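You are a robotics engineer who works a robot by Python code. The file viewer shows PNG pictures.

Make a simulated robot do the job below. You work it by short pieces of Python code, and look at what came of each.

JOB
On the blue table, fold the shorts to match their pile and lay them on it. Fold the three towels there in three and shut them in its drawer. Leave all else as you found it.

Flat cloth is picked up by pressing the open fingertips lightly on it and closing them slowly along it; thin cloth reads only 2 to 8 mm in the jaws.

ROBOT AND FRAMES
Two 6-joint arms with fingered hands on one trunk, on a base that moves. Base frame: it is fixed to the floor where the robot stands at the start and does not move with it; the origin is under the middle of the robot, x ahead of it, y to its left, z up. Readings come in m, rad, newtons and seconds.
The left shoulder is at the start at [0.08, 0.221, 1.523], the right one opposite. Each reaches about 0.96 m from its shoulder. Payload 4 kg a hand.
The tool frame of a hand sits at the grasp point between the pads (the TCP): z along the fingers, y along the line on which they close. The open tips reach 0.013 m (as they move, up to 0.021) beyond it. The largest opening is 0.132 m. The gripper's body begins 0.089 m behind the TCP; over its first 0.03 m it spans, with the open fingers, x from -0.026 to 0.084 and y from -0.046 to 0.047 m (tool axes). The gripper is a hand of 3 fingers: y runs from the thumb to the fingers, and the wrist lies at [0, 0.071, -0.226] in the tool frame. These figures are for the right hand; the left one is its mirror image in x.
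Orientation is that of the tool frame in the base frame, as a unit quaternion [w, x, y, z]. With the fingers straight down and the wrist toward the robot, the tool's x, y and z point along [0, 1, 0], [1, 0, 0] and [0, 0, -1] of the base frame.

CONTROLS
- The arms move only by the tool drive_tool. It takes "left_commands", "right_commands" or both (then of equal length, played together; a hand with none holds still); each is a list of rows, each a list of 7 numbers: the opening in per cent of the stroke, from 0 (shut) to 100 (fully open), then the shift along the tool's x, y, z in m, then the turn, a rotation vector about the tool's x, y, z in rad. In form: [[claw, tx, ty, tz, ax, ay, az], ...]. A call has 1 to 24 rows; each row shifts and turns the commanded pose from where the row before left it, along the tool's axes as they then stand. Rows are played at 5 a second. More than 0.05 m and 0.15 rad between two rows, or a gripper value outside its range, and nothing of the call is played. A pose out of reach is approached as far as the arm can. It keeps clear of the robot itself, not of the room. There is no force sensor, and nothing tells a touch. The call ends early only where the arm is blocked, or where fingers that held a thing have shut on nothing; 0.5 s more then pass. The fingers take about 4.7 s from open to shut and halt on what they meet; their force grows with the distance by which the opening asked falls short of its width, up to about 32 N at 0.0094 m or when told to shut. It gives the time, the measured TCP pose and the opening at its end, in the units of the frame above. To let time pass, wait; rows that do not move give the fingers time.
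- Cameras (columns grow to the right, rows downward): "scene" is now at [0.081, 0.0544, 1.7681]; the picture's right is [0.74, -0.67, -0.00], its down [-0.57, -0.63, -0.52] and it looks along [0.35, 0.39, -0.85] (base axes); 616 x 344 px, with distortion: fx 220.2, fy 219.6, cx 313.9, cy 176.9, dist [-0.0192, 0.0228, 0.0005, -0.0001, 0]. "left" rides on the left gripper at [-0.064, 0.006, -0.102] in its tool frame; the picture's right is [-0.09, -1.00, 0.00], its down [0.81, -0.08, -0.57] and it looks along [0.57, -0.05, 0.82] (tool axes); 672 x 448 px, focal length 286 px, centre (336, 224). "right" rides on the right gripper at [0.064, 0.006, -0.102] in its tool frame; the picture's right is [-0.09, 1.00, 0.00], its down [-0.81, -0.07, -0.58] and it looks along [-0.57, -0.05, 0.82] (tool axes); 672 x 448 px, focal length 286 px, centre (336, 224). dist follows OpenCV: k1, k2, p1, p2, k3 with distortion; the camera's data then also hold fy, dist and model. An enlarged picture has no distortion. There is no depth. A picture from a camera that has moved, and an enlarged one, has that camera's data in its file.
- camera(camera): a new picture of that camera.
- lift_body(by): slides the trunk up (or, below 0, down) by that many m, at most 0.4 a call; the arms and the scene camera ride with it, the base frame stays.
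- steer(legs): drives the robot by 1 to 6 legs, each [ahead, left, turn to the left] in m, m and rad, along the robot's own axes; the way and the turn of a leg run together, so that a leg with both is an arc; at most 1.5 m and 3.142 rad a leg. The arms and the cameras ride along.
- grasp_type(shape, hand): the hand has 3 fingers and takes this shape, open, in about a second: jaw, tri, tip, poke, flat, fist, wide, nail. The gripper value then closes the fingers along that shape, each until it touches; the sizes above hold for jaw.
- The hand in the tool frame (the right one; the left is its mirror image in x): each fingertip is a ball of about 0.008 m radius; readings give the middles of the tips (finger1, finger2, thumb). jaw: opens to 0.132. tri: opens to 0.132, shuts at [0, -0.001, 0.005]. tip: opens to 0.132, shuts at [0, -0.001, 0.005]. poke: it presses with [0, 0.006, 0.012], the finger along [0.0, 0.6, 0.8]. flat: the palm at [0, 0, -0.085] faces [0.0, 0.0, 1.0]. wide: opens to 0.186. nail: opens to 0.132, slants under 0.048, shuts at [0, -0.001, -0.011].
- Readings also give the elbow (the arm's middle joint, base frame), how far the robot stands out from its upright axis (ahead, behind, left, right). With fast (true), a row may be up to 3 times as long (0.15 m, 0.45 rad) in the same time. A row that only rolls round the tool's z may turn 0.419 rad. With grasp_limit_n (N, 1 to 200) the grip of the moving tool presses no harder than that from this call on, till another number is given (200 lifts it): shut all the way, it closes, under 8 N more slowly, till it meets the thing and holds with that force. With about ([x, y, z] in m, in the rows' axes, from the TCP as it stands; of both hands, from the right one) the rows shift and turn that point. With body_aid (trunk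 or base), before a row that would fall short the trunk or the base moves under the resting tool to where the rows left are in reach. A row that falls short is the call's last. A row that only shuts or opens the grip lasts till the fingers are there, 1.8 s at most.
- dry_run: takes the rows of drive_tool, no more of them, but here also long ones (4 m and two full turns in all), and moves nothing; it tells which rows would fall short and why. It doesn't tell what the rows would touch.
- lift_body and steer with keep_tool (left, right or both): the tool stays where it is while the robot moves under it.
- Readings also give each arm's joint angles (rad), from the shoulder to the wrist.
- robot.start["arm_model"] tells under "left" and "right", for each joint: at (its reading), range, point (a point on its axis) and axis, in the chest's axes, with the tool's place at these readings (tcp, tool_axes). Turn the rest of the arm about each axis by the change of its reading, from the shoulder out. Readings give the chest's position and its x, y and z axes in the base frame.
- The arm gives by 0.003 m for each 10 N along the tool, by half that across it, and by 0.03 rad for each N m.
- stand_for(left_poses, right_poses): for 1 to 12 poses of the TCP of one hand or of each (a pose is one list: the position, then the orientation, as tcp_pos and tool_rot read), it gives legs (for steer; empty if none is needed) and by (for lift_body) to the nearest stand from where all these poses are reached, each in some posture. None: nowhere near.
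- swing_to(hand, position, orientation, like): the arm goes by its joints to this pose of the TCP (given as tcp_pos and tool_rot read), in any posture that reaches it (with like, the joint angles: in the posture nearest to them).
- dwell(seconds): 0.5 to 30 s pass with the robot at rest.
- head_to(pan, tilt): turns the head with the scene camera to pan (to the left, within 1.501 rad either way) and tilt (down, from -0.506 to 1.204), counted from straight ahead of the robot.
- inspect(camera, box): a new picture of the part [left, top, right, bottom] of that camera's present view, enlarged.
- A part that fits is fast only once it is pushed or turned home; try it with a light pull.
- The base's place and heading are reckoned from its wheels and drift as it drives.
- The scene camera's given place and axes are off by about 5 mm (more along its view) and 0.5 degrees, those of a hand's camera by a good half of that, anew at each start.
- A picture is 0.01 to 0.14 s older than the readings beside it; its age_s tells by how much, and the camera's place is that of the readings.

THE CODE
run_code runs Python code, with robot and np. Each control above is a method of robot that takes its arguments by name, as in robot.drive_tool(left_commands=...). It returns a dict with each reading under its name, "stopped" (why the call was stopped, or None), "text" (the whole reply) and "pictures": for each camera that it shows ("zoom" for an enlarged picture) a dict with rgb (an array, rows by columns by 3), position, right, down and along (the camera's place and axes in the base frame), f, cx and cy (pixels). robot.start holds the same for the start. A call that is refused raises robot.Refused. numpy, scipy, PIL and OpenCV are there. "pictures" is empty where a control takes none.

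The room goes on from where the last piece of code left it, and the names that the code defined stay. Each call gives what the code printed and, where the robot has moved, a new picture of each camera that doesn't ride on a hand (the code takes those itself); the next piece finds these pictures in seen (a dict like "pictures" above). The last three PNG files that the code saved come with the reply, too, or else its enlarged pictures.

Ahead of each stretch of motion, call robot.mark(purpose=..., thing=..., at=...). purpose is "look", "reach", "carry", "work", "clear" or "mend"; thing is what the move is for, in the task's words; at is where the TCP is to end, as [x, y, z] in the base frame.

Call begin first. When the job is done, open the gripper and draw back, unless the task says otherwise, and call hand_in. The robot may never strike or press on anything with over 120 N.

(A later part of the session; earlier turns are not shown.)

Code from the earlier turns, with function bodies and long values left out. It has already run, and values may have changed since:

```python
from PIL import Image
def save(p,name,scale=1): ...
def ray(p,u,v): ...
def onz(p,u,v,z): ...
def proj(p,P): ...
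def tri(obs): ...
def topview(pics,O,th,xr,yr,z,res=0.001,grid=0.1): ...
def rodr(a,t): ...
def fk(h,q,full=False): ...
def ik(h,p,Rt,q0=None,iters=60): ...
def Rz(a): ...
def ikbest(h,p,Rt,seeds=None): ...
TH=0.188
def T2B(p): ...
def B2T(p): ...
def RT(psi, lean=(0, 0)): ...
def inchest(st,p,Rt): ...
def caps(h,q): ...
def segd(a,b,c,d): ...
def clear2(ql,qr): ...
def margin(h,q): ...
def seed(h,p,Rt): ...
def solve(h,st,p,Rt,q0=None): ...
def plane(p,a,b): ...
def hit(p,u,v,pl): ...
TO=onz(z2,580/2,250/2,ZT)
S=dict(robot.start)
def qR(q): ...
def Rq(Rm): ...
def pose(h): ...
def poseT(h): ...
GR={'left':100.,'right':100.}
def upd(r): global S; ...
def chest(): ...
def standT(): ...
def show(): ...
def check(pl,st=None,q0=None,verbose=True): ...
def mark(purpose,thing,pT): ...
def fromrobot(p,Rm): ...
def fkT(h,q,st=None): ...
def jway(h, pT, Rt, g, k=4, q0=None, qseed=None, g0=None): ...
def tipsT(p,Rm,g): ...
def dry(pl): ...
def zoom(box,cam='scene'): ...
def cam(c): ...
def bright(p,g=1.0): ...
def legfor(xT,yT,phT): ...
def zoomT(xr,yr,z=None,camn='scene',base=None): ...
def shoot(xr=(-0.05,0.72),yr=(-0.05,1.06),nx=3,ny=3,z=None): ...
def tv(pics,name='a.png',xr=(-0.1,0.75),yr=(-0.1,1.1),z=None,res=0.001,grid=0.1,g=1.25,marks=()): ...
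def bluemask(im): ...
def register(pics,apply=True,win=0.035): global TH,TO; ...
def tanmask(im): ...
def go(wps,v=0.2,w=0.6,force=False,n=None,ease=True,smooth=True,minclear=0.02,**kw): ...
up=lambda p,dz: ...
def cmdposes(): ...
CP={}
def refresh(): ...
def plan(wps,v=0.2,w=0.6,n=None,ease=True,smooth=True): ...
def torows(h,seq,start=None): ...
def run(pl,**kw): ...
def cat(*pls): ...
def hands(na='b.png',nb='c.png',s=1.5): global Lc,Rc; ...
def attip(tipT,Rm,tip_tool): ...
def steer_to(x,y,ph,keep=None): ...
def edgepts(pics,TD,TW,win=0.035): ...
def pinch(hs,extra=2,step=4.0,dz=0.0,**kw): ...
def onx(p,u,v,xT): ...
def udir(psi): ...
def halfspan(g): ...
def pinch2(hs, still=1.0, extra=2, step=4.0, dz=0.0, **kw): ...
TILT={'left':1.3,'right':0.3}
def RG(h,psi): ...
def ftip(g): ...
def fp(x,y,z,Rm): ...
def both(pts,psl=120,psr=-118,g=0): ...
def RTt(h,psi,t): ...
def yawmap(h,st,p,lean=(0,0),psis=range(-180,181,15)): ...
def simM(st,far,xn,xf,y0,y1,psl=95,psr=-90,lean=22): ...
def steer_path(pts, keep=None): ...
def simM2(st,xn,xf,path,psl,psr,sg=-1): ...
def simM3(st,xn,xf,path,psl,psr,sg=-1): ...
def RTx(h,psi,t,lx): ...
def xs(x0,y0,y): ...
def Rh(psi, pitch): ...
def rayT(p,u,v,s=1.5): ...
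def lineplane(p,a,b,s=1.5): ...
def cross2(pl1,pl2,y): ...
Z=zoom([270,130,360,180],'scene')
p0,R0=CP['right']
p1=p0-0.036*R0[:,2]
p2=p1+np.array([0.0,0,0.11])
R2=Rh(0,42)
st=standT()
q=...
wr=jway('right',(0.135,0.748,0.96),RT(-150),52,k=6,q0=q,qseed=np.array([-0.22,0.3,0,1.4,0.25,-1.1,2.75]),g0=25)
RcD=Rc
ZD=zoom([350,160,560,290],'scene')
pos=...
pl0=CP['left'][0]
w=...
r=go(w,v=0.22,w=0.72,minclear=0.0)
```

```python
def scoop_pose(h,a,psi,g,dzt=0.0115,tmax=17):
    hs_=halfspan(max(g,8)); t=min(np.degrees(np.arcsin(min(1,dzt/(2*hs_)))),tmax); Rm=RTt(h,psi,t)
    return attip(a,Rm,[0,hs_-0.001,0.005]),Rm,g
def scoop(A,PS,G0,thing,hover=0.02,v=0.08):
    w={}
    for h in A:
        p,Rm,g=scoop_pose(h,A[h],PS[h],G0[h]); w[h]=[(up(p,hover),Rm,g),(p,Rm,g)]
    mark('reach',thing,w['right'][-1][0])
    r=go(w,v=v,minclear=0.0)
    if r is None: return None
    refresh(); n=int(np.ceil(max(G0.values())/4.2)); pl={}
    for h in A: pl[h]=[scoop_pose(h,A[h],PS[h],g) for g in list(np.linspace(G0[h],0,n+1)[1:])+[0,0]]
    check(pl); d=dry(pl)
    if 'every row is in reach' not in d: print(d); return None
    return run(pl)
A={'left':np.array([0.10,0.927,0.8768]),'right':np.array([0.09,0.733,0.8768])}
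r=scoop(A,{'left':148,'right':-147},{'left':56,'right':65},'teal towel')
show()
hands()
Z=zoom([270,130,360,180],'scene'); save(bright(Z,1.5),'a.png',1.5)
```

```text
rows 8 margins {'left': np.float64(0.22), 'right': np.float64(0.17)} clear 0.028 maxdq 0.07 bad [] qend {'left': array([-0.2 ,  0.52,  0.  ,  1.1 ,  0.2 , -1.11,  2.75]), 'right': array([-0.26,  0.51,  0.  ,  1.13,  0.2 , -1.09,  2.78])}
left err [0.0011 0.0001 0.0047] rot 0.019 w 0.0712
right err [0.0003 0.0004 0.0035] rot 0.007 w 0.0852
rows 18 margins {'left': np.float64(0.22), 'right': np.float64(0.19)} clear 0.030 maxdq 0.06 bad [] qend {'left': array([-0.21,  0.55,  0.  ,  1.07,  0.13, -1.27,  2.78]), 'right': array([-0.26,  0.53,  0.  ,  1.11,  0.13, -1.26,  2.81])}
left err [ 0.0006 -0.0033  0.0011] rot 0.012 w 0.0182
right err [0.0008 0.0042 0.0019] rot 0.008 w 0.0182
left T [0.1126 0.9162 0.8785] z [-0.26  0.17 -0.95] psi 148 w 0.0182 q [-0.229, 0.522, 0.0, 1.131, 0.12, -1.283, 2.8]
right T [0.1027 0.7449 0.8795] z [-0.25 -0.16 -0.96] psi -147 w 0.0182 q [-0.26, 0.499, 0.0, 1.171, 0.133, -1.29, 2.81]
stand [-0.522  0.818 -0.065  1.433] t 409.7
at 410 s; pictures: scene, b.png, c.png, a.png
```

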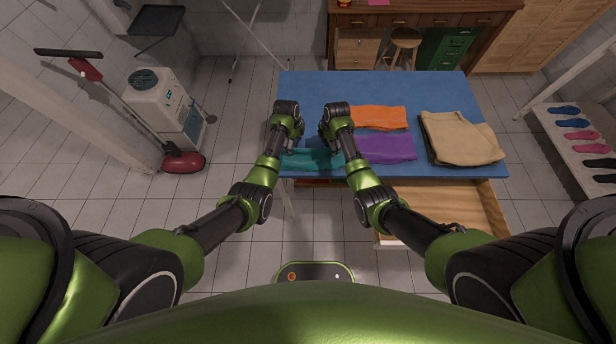

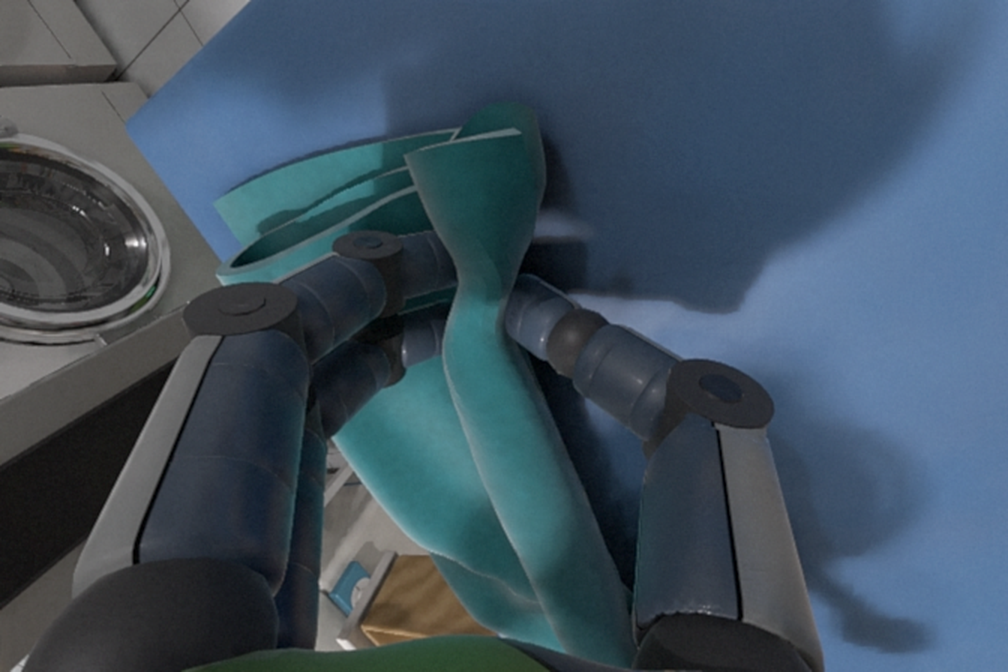

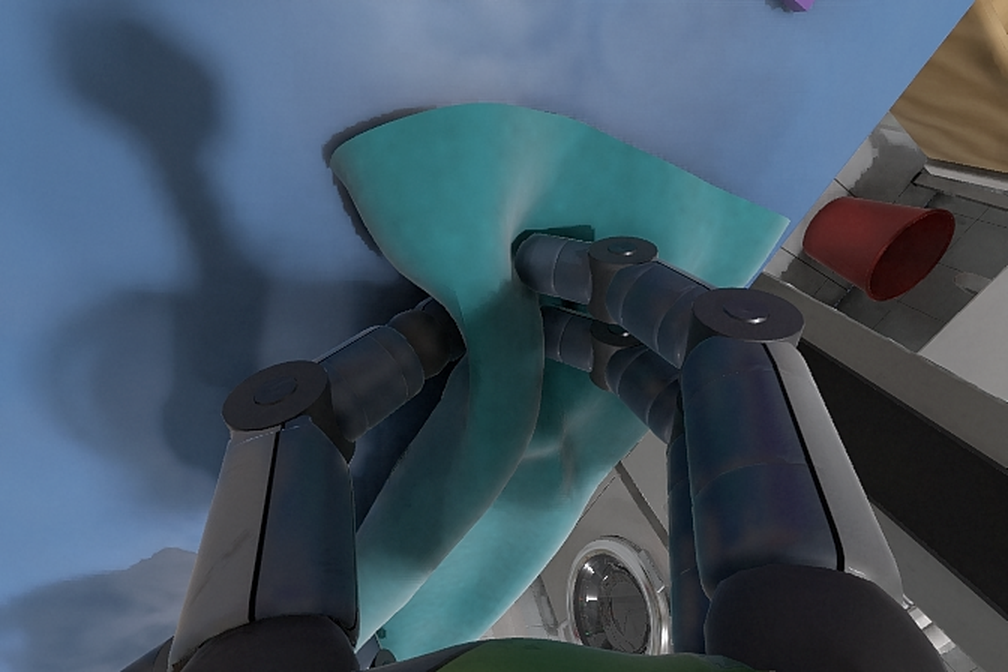

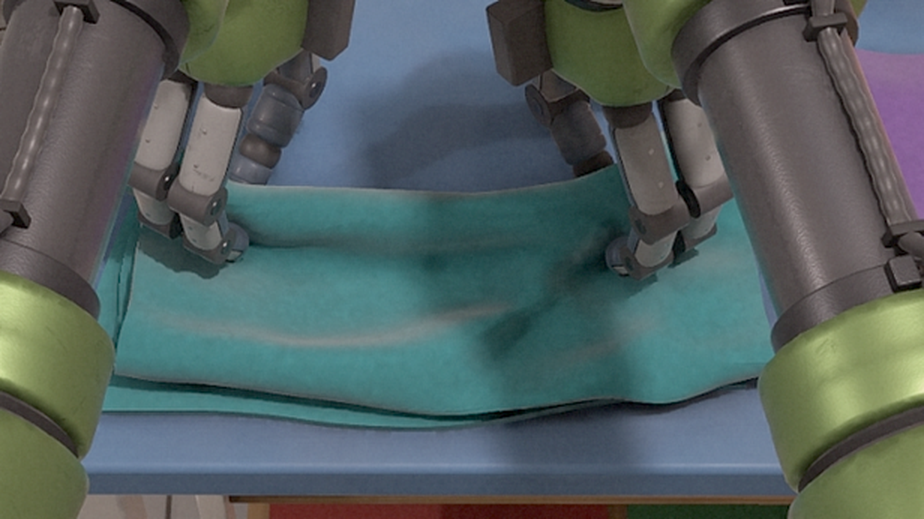

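```python
mark('carry','teal towel',(0.06,0.918,0.96))
w={'left':[((0.108,0.918,0.90),RT(148,(11,-6)),0),((0.075,0.92,0.955),RT(147,(3,0)),0)],
   'right':[((0.098,0.743,0.90),RT(-147,(11,6)),0),((0.068,0.741,0.955),RT(-146,(3,0)),0)]}
r=go(w,v=0.1,w=0.5,minclear=0.0)
show()
hands()
Z=zoom([270,125,360,185],'scene'); save(bright(Z,1.5),'a.png',1.5)
```

```text
rows 7 margins {'left': np.float64(0.23), 'right': np.float64(0.19)} clear 0.048 maxdq 0.11 bad [] qend {'left': array([-0.16,  0.3 ,  0.  ,  1.66,  0.27, -1.37,  2.77]), 'right': array([-0.22,  0.3 ,  0.  ,  1.66,  0.25, -1.36,  2.81])}
left err [ 0.0003 -0.0037 -0.0008] rot 0.008 w 0.017
right err [0.0007 0.0026 0.    ] rot 0.004 w 0.017
left T [0.0753 0.9163 0.9542] z [-0.05 -0.   -1.  ] psi 147 w 0.017 q [-0.187, 0.284, 0.0, 1.693, 0.253, -1.367, 2.796]
right T [0.0687 0.7436 0.955 ] z [-0.05  0.   -1.  ] psi -146 w 0.017 q [-0.223, 0.283, 0.0, 1.7, 0.251, -1.372, 2.806]
stand [-0.522  0.818 -0.065  1.433] t 411.7
at 412 s; pictures: scene, b.png, c.png, a.png
```

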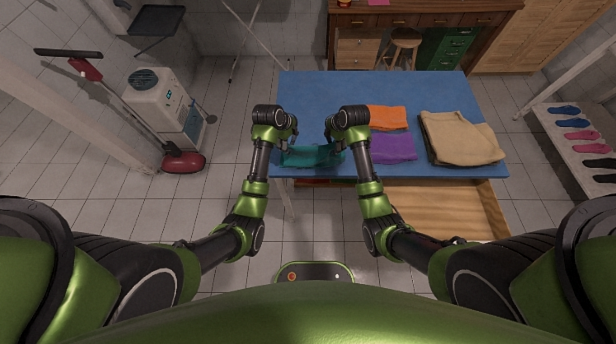

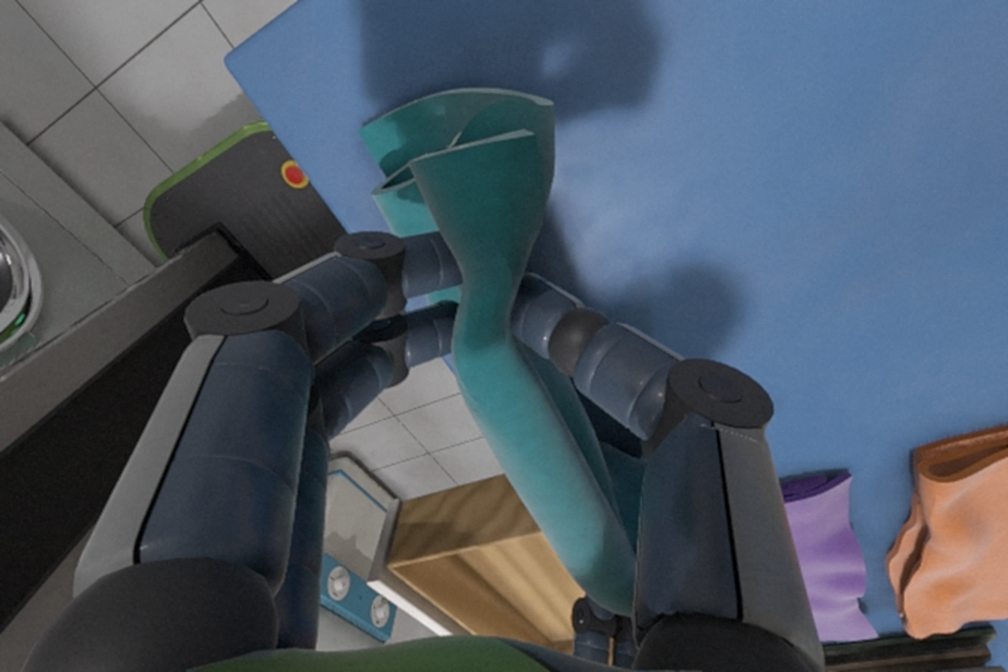

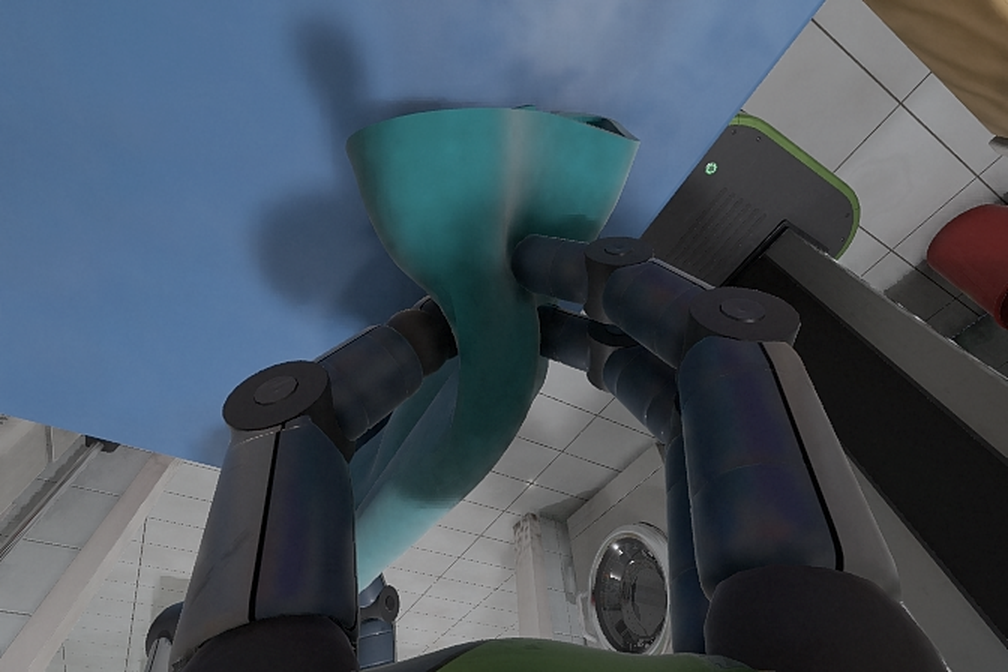

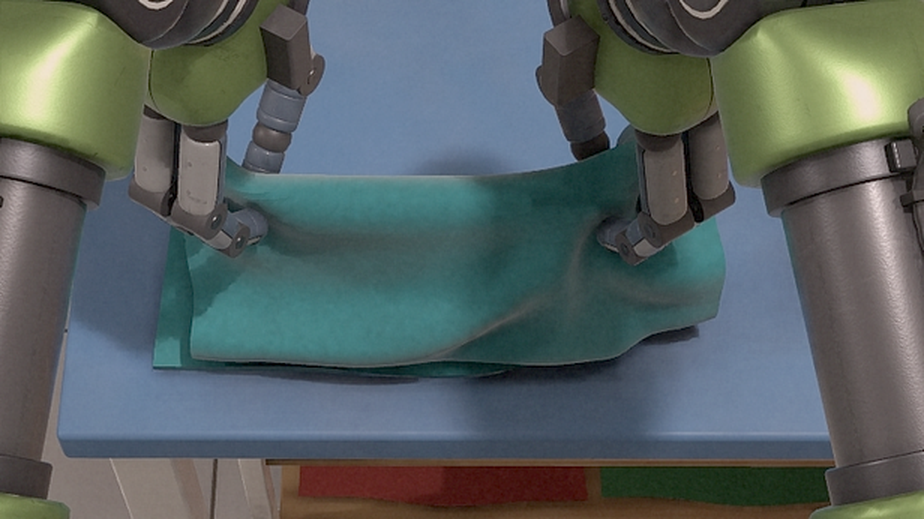

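```python
save(bright(RcD,1.2),'b.png',2); save(bright(ZD,1.2),'a.png',1.6)
def crossx(pl1,pl2,x):
    A_=np.array([pl1[0],pl2[0],[1,0,0]]); return np.linalg.solve(A_,[pl1[1],pl2[1],x])
f1=lineplane(RcD,(516,399),(575,351),1.5); f2=lineplane(ZD,(592,118),(645,280),1.6)
print('floor/right wall',crossx(f1,f2,-0.12).round(4))
t1=lineplane(RcD,(524,490),(625,387),1.5); t2=lineplane(ZD,(645,80),(720,275),1.6)
print('right wall top',crossx(t1,t2,-0.12).round(4))
```

```text
floor/right wall [-0.12    0.0744  0.7478]
right wall top [-0.12    0.0584  0.8152]
at 412 s; pictures: b.png, a.png
```

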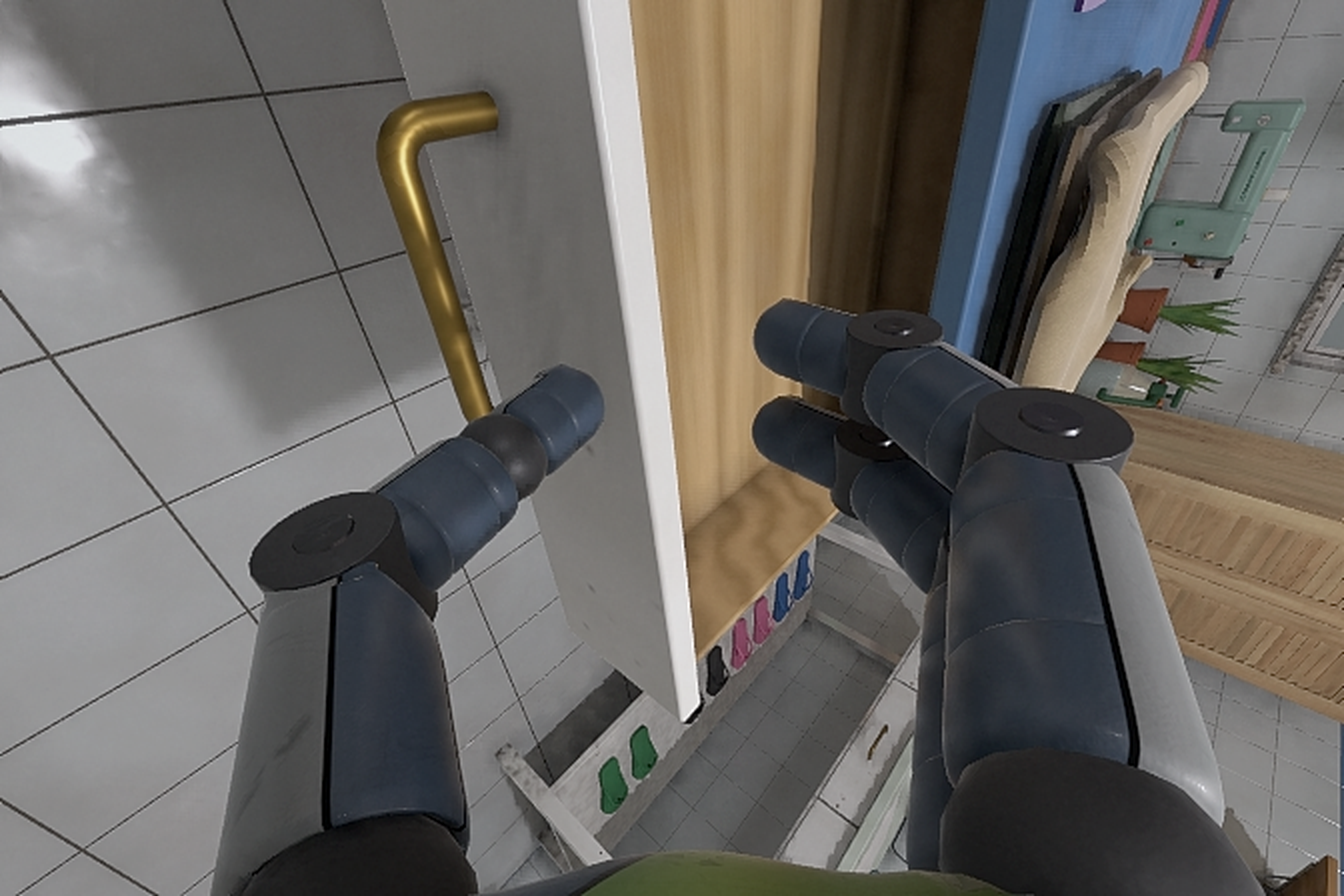

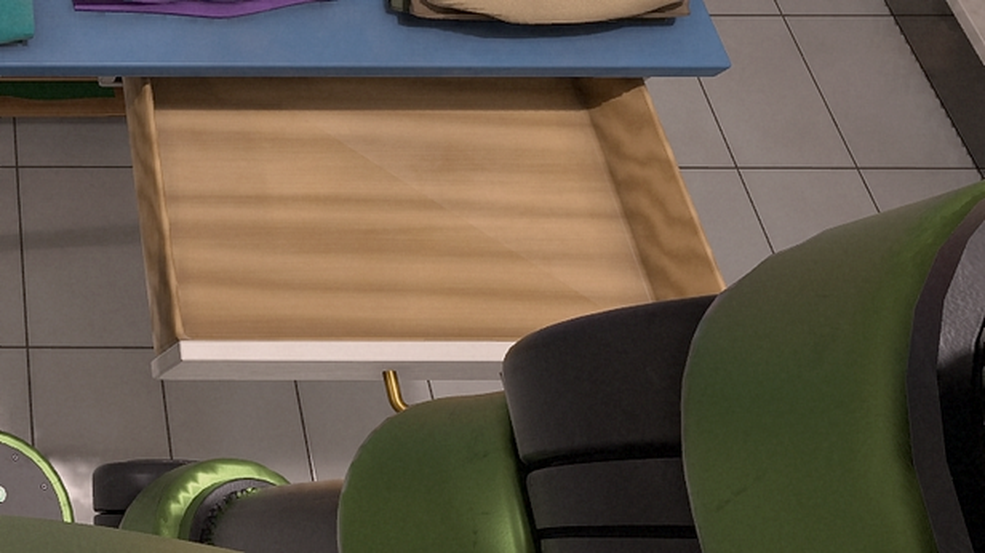

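```python
show()
```

```text
left T [0.0753 0.9163 0.9542] z [-0.05 -0.   -1.  ] psi 147 w 0.017 q [-0.187, 0.284, 0.0, 1.693, 0.253, -1.367, 2.796]
right T [0.0687 0.7436 0.955 ] z [-0.05  0.   -1.  ] psi -146 w 0.017 q [-0.223, 0.283, 0.0, 1.7, 0.251, -1.372, 2.806]
stand [-0.522  0.818 -0.065  1.433] t 411.7
at 412 s; pictures: none, as the robot has not moved
```

```python
P=cam('scene'); save(bright(P,1.2),'a.png',2); hands()
print(TILT, GR)
```

```text
{'left': 1.3, 'right': 0.3} {'left': 0.0, 'right': 0.0}
at 412 s; pictures: a.png, b.png, c.png
```

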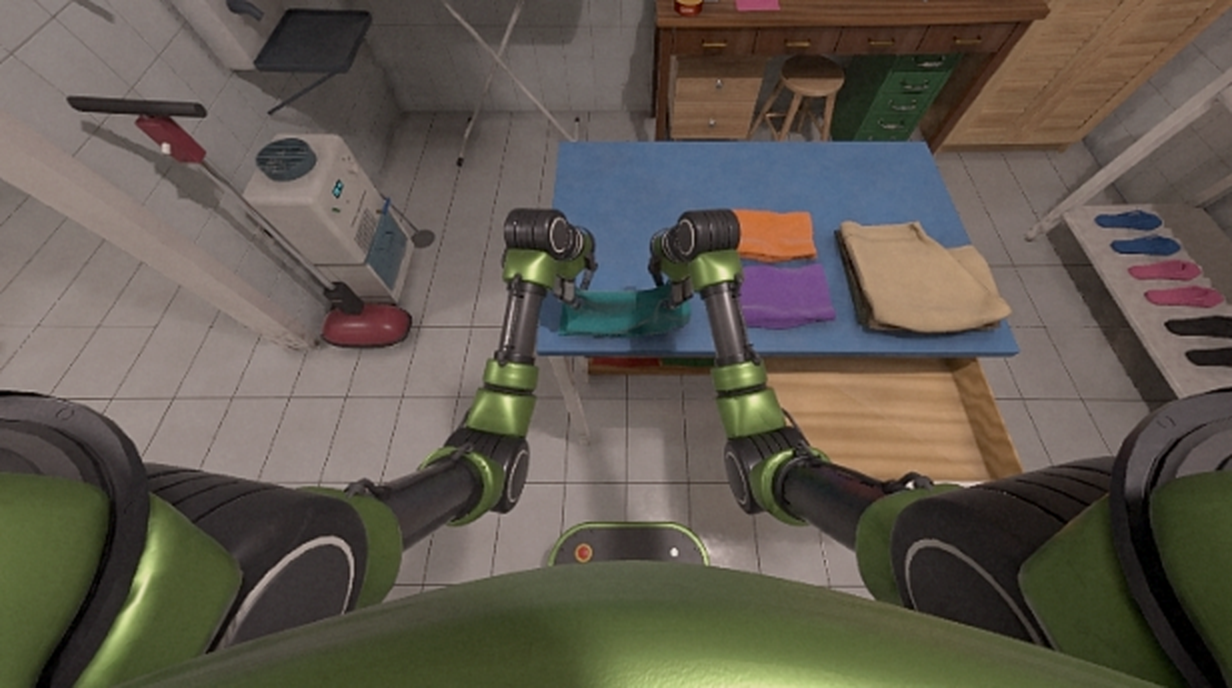

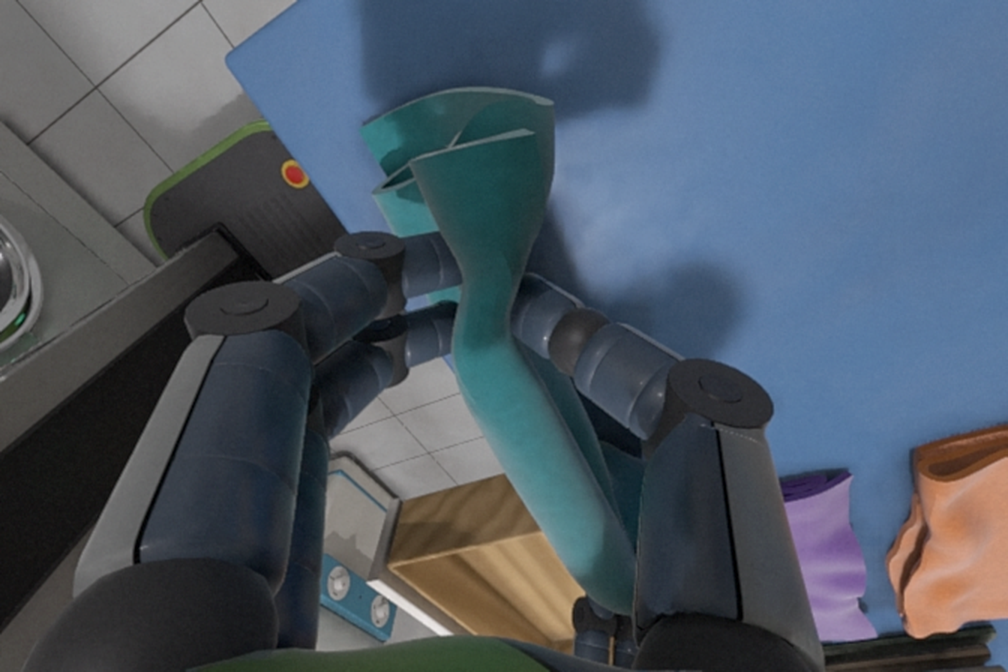

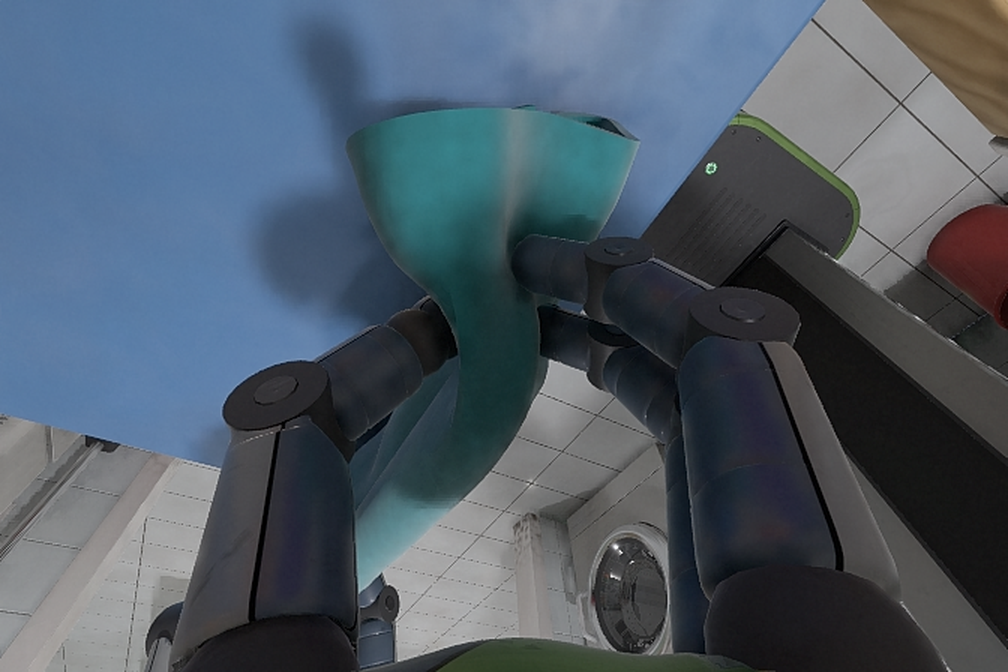

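```python
def feas(st,poses):
    out=[]
    for h in poses:
        q=None; m=9; ok=True
        for (p,Rm) in poses[h]:
            q,e=solve(h,st,np.array(p,float),Rm,q)
            if e>1.5e-3: ok=False
            m=min(m,margin(h,q))
        out.append(round(m,2) if ok else -1)
    return out
def placeposes(xn,yc,fl,psi=(147,-146),dy=0.0875):
    o={}
    for h,s,ps in (('left',1,psi[0]),('right',-1,psi[1])):
        o[h]=[((xn+dx,yc+s*dy,fl+dz),RT(ps,(ln,0))) for dx,dz,ln in [(0.02,0.25,3),(0.0,0.125,3),(0.015,0.095,6),(0.06,0.055,12),(0.098,0.028,20),(0.135,0.032,4),(0.135,0.15,0)]]
    return o
def pickposes(xa,yc,dy=0.093):
    o={}
    for h,s,ps in (('left',1,148),('right',-1,-147)):
        o[h]=[]
        for g in (56,30,10,0):
            p,Rm,_=scoop_pose(h,(xa,yc+s*dy,0.8768),ps,g); o[h].append((p,Rm))
        o[h].append(((xa-0.05,yc+s*dy,1.0),RT(ps,(3,0))))
    return o
for cz in (1.433,1.35,1.28):
  for x0 in (-0.62,-0.56,-0.50,-0.45,-0.40):
    s=''
    for y0 in (0.38,0.45):
        st=(x0,y0,0,cz)
        s+=' | y0 %.2f place %s purple %s orange %s'%(y0,feas(st,placeposes(-0.235,0.37,0.748)),feas(st,pickposes(0.16,0.512)),feas(st,pickposes(0.335,0.517)))
    print(cz,x0,s)
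```

```text
1.433 -0.62  | y0 0.38 place [np.float64(0.02), np.float64(0.08)] purple [-1, -1] orange [-1, -1] | y0 0.45 place [-1, np.float64(0.22)] purple [-1, -1] orange [-1, -1]
1.433 -0.56  | y0 0.38 place [-1, np.float64(0.03)] purple [-1, -1] orange [-1, -1] | y0 0.45 place [-1, np.float64(0.08)] purple [-1, -1] orange [-1, -1]
1.433 -0.5  | y0 0.38 place [-1, -1] purple [np.float64(0.4), -1] orange [-1, -1] | y0 0.45 place [-1, -1] purple [np.float64(0.28), np.float64(0.09)] orange [-1, -1]
1.433 -0.45  | y0 0.38 place [-1, -1] purple [np.float64(0.39), -1] orange [-1, -1] | y0 0.45 place [-1, -1] purple [np.float64(0.26), np.float64(0.05)] orange [-1, -1]
1.433 -0.4  | y0 0.38 place [-1, -1] purple [np.float64(0.37), -1] orange [-1, -1] | y0 0.45 place [-1, -1] purple [np.float64(0.24), np.float64(0.01)] orange [-1, -1]
1.35 -0.62  | y0 0.38 place [-1, np.float64(0.02)] purple [-1, -1] orange [-1, -1] | y0 0.45 place [-1, np.float64(0.09)] purple [-1, -1] orange [-1, -1]
1.35 -0.56  | y0 0.38 place [-1, -1] purple [np.float64(0.34), -1] orange [-1, -1] | y0 0.45 place [-1, -1] purple [np.float64(0.25), -1] orange [-1, -1]
1.35 -0.5  | y0 0.38 place [-1, -1] purple [np.float64(0.27), -1] orange [-1, -1] | y0 0.45 place [-1, -1] purple [np.float64(0.22), np.float64(0.05)] orange [-1, -1]
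1.35 -0.45  | y0 0.38 place [-1, -1] purple [np.float64(0.2), -1] orange [-1, -1] | y0 0.45 place [-1, -1] purple [np.float64(0.19), np.float64(0.01)] orange [-1, -1]
1.35 -0.4  | y0 0.38 place [-1, -1] purple [np.float64(0.15), -1] orange [np.float64(0.13), -1] | y0 0.45 place [-1, -1] purple [np.float64(0.16), -1] orange [np.float64(0.05), -1]
1.28 -0.62  | y0 0.38 place [-1, -1] purple [-1, -1] orange [-1, -1] | y0 0.45 place [-1, -1] purple [-1, -1] orange [-1, -1]
1.28 -0.56  | y0 0.38 place [-1, -1] purple [np.float64(0.23), -1] orange [-1, -1] | y0 0.45 place [-1, -1] purple [np.float64(0.2), np.float64(0.07)] orange [-1, -1]
1.28 -0.5  | y0 0.38 place [-1, -1] purple [np.float64(0.12), -1] orange [-1, -1] | y0 0.45 place [-1, -1] purple [np.float64(0.15), np.float64(0.02)] orange [-1, -1]
1.28 -0.45  | y0 0.38 place [-1, -1] purple [np.float64(0.04), -1] orange [-1, -1] | y0 0.45 place [-1, -1] purple [np.float64(0.07), -1] orange [-1, -1]
1.28 -0.4  | y0 0.38 place [-1, -1] purple [-1, -1] orange [np.float64(0.26), -1] | y0 0.45 place [-1, -1] purple [np.float64(0.0), -1] orange [np.float64(0.22), np.float64(-0.05)]
at 412 s; pictures: none, as the robot has not moved
```

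```python
f2=lambda l:[float(x) for x in l]
for cz in (1.48,1.433,1.38):
  for x0 in (-0.78,-0.74,-0.70,-0.66,-0.62):
    print(cz,x0,[ (y0,f2(feas((x0,y0,0,cz),placeposes(-0.235,0.37,0.748)))) for y0 in (0.37,0.42,0.5)])
for cz in (1.433,1.38,1.33):
  for x0 in (-0.52,-0.48,-0.44,-0.40,-0.37,-0.34):
    st=(x0,0.515,0,cz); print(cz,x0,'purple',f2(feas(st,pickposes(0.16,0.512))),'orange',f2(feas(st,pickposes(0.335,0.517))))
print({k:v for k,v in S.items() if 'stand' in k or 'out' in k})
```

```text
1.48 -0.78 [(0.37, [-1.0, -1.0]), (0.42, [-1.0, -1.0]), (0.5, [-1.0, -1.0])]
1.48 -0.74 [(0.37, [-1.0, -1.0]), (0.42, [-1.0, -1.0]), (0.5, [-1.0, -1.0])]
1.48 -0.7 [(0.37, [0.14, 0.15]), (0.42, [0.03, 0.26]), (0.5, [-1.0, 0.41])]
1.48 -0.66 [(0.37, [0.11, 0.12]), (0.42, [-1.0, 0.25]), (0.5, [-1.0, 0.42])]
1.48 -0.62 [(0.37, [0.07, 0.08]), (0.42, [-1.0, 0.23]), (0.5, [-1.0, 0.32])]
1.433 -0.78 [(0.37, [-1.0, -1.0]), (0.42, [-1.0, -1.0]), (0.5, [-1.0, -1.0])]
1.433 -0.74 [(0.37, [0.13, 0.14]), (0.42, [0.04, 0.24]), (0.5, [-1.0, 0.38])]
1.433 -0.7 [(0.37, [0.11, 0.12]), (0.42, [0.01, 0.22]), (0.5, [-1.0, 0.35])]
1.433 -0.66 [(0.37, [0.08, 0.09]), (0.42, [-1.0, 0.2]), (0.5, [-1.0, 0.33])]
1.433 -0.62 [(0.37, [0.05, 0.06]), (0.42, [-1.0, 0.19]), (0.5, [-1.0, 0.22])]
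1.38 -0.78 [(0.37, [0.12, 0.13]), (0.42, [0.05, 0.21]), (0.5, [-1.0, 0.28])]
1.38 -0.74 [(0.37, [0.1, 0.11]), (0.42, [0.02, 0.19]), (0.5, [-1.0, 0.24])]
1.38 -0.7 [(0.37, [0.07, 0.08]), (0.42, [-1.0, 0.17]), (0.5, [-1.0, 0.21])]
1.38 -0.66 [(0.37, [0.04, 0.05]), (0.42, [-1.0, 0.15]), (0.5, [-1.0, 0.18])]
1.38 -0.62 [(0.37, [0.02, 0.02]), (0.42, [-1.0, 0.14]), (0.5, [-1.0, 0.13])]
1.433 -0.52 purple [0.19, 0.21] orange [-1.0, -1.0]
1.433 -0.48 purple [0.16, 0.18] orange [-1.0, -1.0]
1.433 -0.44 purple [0.13, 0.16] orange [-1.0, -1.0]
1.433 -0.4 purple [0.11, 0.13] orange [-1.0, -1.0]
1.433 -0.37 purple [0.09, 0.11] orange [-1.0, -1.0]
1.433 -0.34 purple [0.07, 0.09] orange [0.19, 0.2]
1.38 -0.52 purple [0.15, 0.17] orange [-1.0, -1.0]
1.38 -0.48 purple [0.13, 0.15] orange [-1.0, -1.0]
1.38 -0.44 purple [0.1, 0.12] orange [-1.0, -1.0]
1.38 -0.4 purple [0.08, 0.1] orange [-1.0, -1.0]
1.38 -0.37 purple [0.06, 0.08] orange [0.18, 0.18]
1.38 -0.34 purple [0.04, 0.06] orange [0.16, 0.16]
1.33 -0.52 purple [0.12, 0.14] orange [-1.0, -1.0]
1.33 -0.48 purple [0.1, 0.12] orange [-1.0, -1.0]
1.33 -0.44 purple [0.07, 0.09] orange [-1.0, -1.0]
1.33 -0.4 purple [0.04, 0.06] orange [-0.07, 0.04]
1.33 -0.37 purple [0.02, 0.04] orange [0.15, 0.15]
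1.33 -0.34 purple [0.0, 0.02] orange [0.13, 0.13]
{'stands out': [0.65, 0.29, 0.3, 0.31], "left joints allow a turn about the tool's z of": [1.396, -0.175], "right joints allow a turn about the tool's z of": [0.175, -1.396]}
at 412 s; pictures: none, as the robot has not moved
```

```python
for u,v in [(590,500),(660,455),(540,515),(510,520),(630,480)]:
    print('R',u,v,onz(Rc,u/1.5,v/1.5,0.0))
for u,v in [(335,455),(400,497),(360,470)]:
    print('L',u,v,onz(Lc,u/1.5,v/1.5,0.0))
im=topview([bright(Lc,1.3)],TO,TH,(-2.5,0.5),(-1.5,2.0),0.0,0.005,0.5)
im2=topview([bright(Rc,1.3)],TO,TH,(-2.5,0.5),(-1.5,2.0),0.0,0.005,0.5)
Image.fromarray(np.hstack([im,im2])).save('a.png')
```

```text
R 590 500 [-0.806   2.0615  0.    ]
R 660 455 [-0.8243  1.6816  0.    ]
R 540 515 [-0.6976  2.2706  0.    ]
R 510 520 [-0.6093  2.3755  0.    ]
R 630 480 [-0.8462  1.863   0.    ]
L 335 455 [-0.6119  0.1844  0.    ]
L 400 497 [-0.4923 -0.142   0.    ]
L 360 470 [-0.5644  0.0722  0.    ]
at 412 s; pictures: a.png
```

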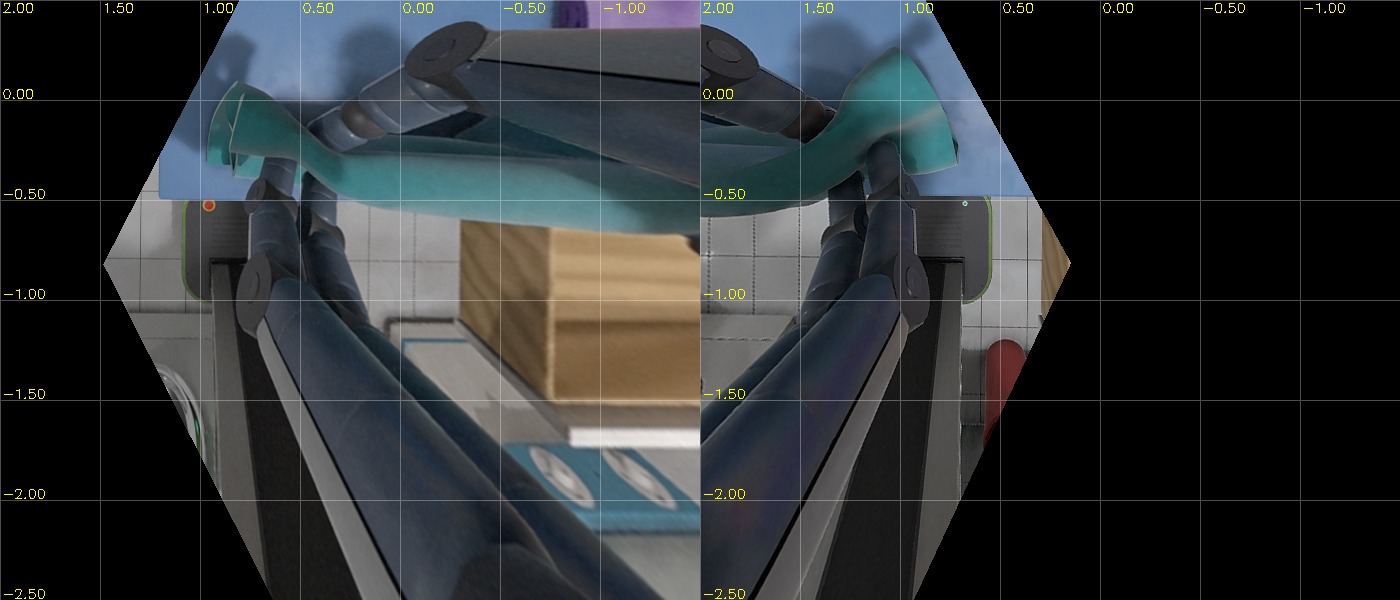

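```python
for u,v in [(590,500),(660,455),(630,480)]:
    print('R',u,v,B2T(onz(Rc,u/1.5,v/1.5,0.0)))
Z=zoom((520,60,672,260),'right'); save(bright(Z,1.6),'a.png',1)
Z2=zoom((190,280,300,440),'left'); save(bright(Z2,1.4),'b.png',1)
```

```text
R 590 500 [-1.0756  1.9549  0.    ]
R 660 455 [-1.1483  1.5816  0.    ]
R 630 480 [-1.1439  1.7643  0.    ]
at 412 s; pictures: a.png, b.png
```

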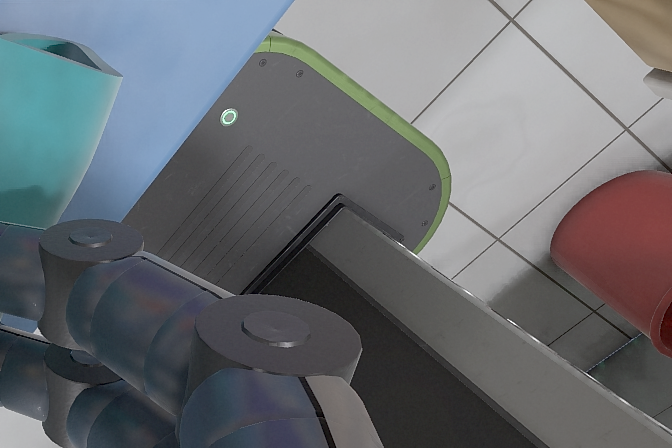

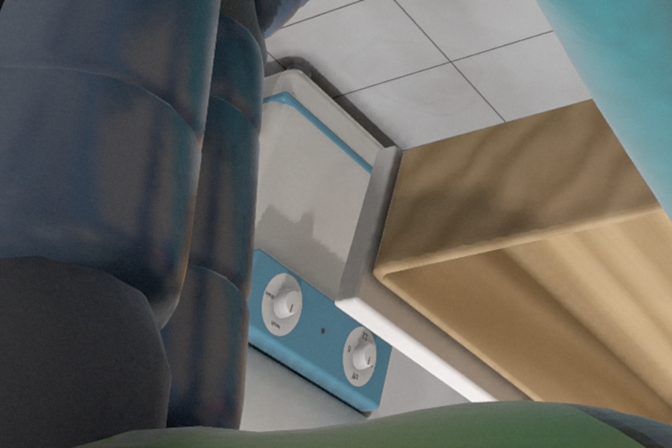

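```python
mark('carry','teal towel',(-0.215,0.2825,0.875))
r=go({'left':[((0.03,0.906,1.01),RT(145,(3,0)),0)],'right':[((0.03,0.731,1.01),RT(-145,(3,0)),0)]},v=0.12,minclear=0.0)
if r is not None:
    steer_path([(-0.655,0.37,0)])
    show()
    PP=shoot((-0.02,0.7),(-0.05,1.06),2,3); register(PP); show()
    save(bright(PP[0],1.2),'a.png',2); hands()
```

```text
rows 6 margins {'left': np.float64(0.17), 'right': np.float64(0.17)} clear 0.075 maxdq 0.06 bad [] qend {'left': array([-0.21,  0.26,  0.  ,  1.9 ,  0.26, -1.55,  2.83]), 'right': array([-0.22,  0.26,  0.  ,  1.9 ,  0.26, -1.55,  2.83])}
left err [-0.0004 -0.0021 -0.0005] rot 0.008 w 0.017
right err [ 0.0001  0.0023 -0.0012] rot 0.008 w 0.017
stand [-0.655  0.367 -0.294  1.433] stopped None
left T [-0.105   0.4452  1.0099] z [-0.05  0.   -1.  ] psi 145 w 0.017 q [-0.229, 0.239, 0.0, 1.932, 0.246, -1.552, 2.847]
right T [-0.1058  0.2745  1.0095] z [-0.05  0.   -1.  ] psi -145 w 0.017 q [-0.215, 0.243, 0.0, 1.929, 0.265, -1.56, 2.834]
stand [-0.655  0.367 -0.294  1.433] t 417.1
register [-0.0087 -0.0135 -0.0062] {'L': (62, -0.0009), 'R': (47, 0.0017), 'F': (61, -0.0)} mad 0.0008
left T [-0.0991  0.4581  1.0099] z [-0.05  0.   -1.  ] psi 145 w 0.017 q [-0.229, 0.239, 0.0, 1.932, 0.246, -1.552, 2.847]
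right T [-0.0989  0.2874  1.0095] z [-0.05  0.   -1.  ] psi -145 w 0.017 q [-0.215, 0.243, 0.0, 1.929, 0.265, -1.56, 2.834]
stand [-0.649  0.376  0.06   1.433] t 417.1
at 417 s; pictures: scene, a.png, b.png, c.png
```

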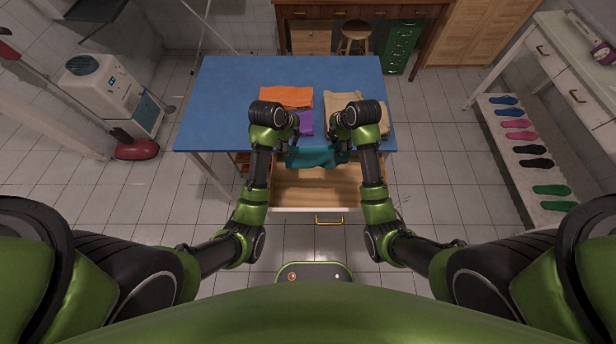

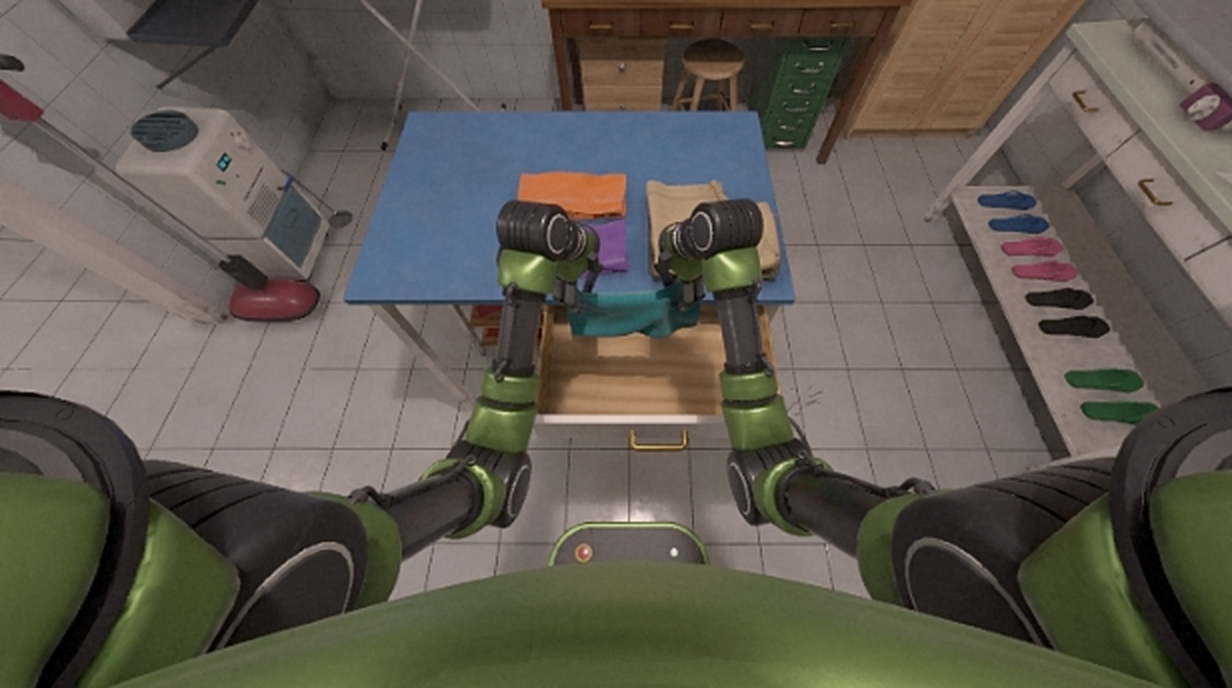

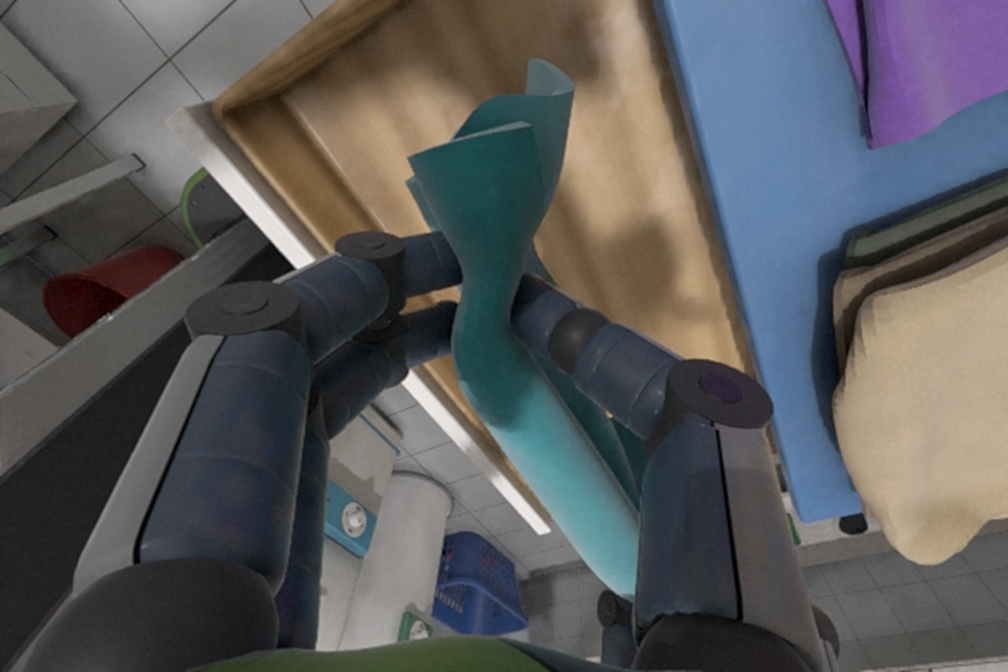

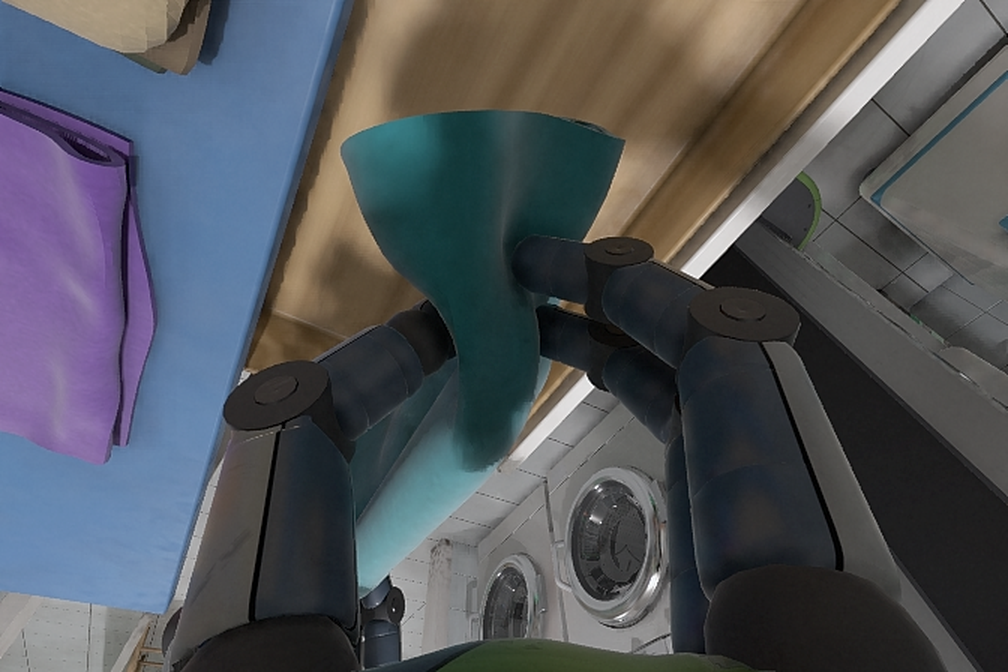

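```python
Z=zoom((258,125,398,230),'scene'); save(bright(Z,1.4),'a.png',2)
print(Z['rgb'].shape)
im=topview([bright(Z,1.4)],TO,TH,(-0.35,0.1),(0.0,0.62),0.748,0.0006,0.05)
Image.fromarray(im).save('b.png')
im=topview([bright(Z,1.4)],TO,TH,(-0.35,0.1),(0.0,0.62),0.83,0.0006,0.05)
Image.fromarray(im).save('c.png')
```

```text
(346, 616, 3)
at 417 s; pictures: a.png, b.png, c.png
```

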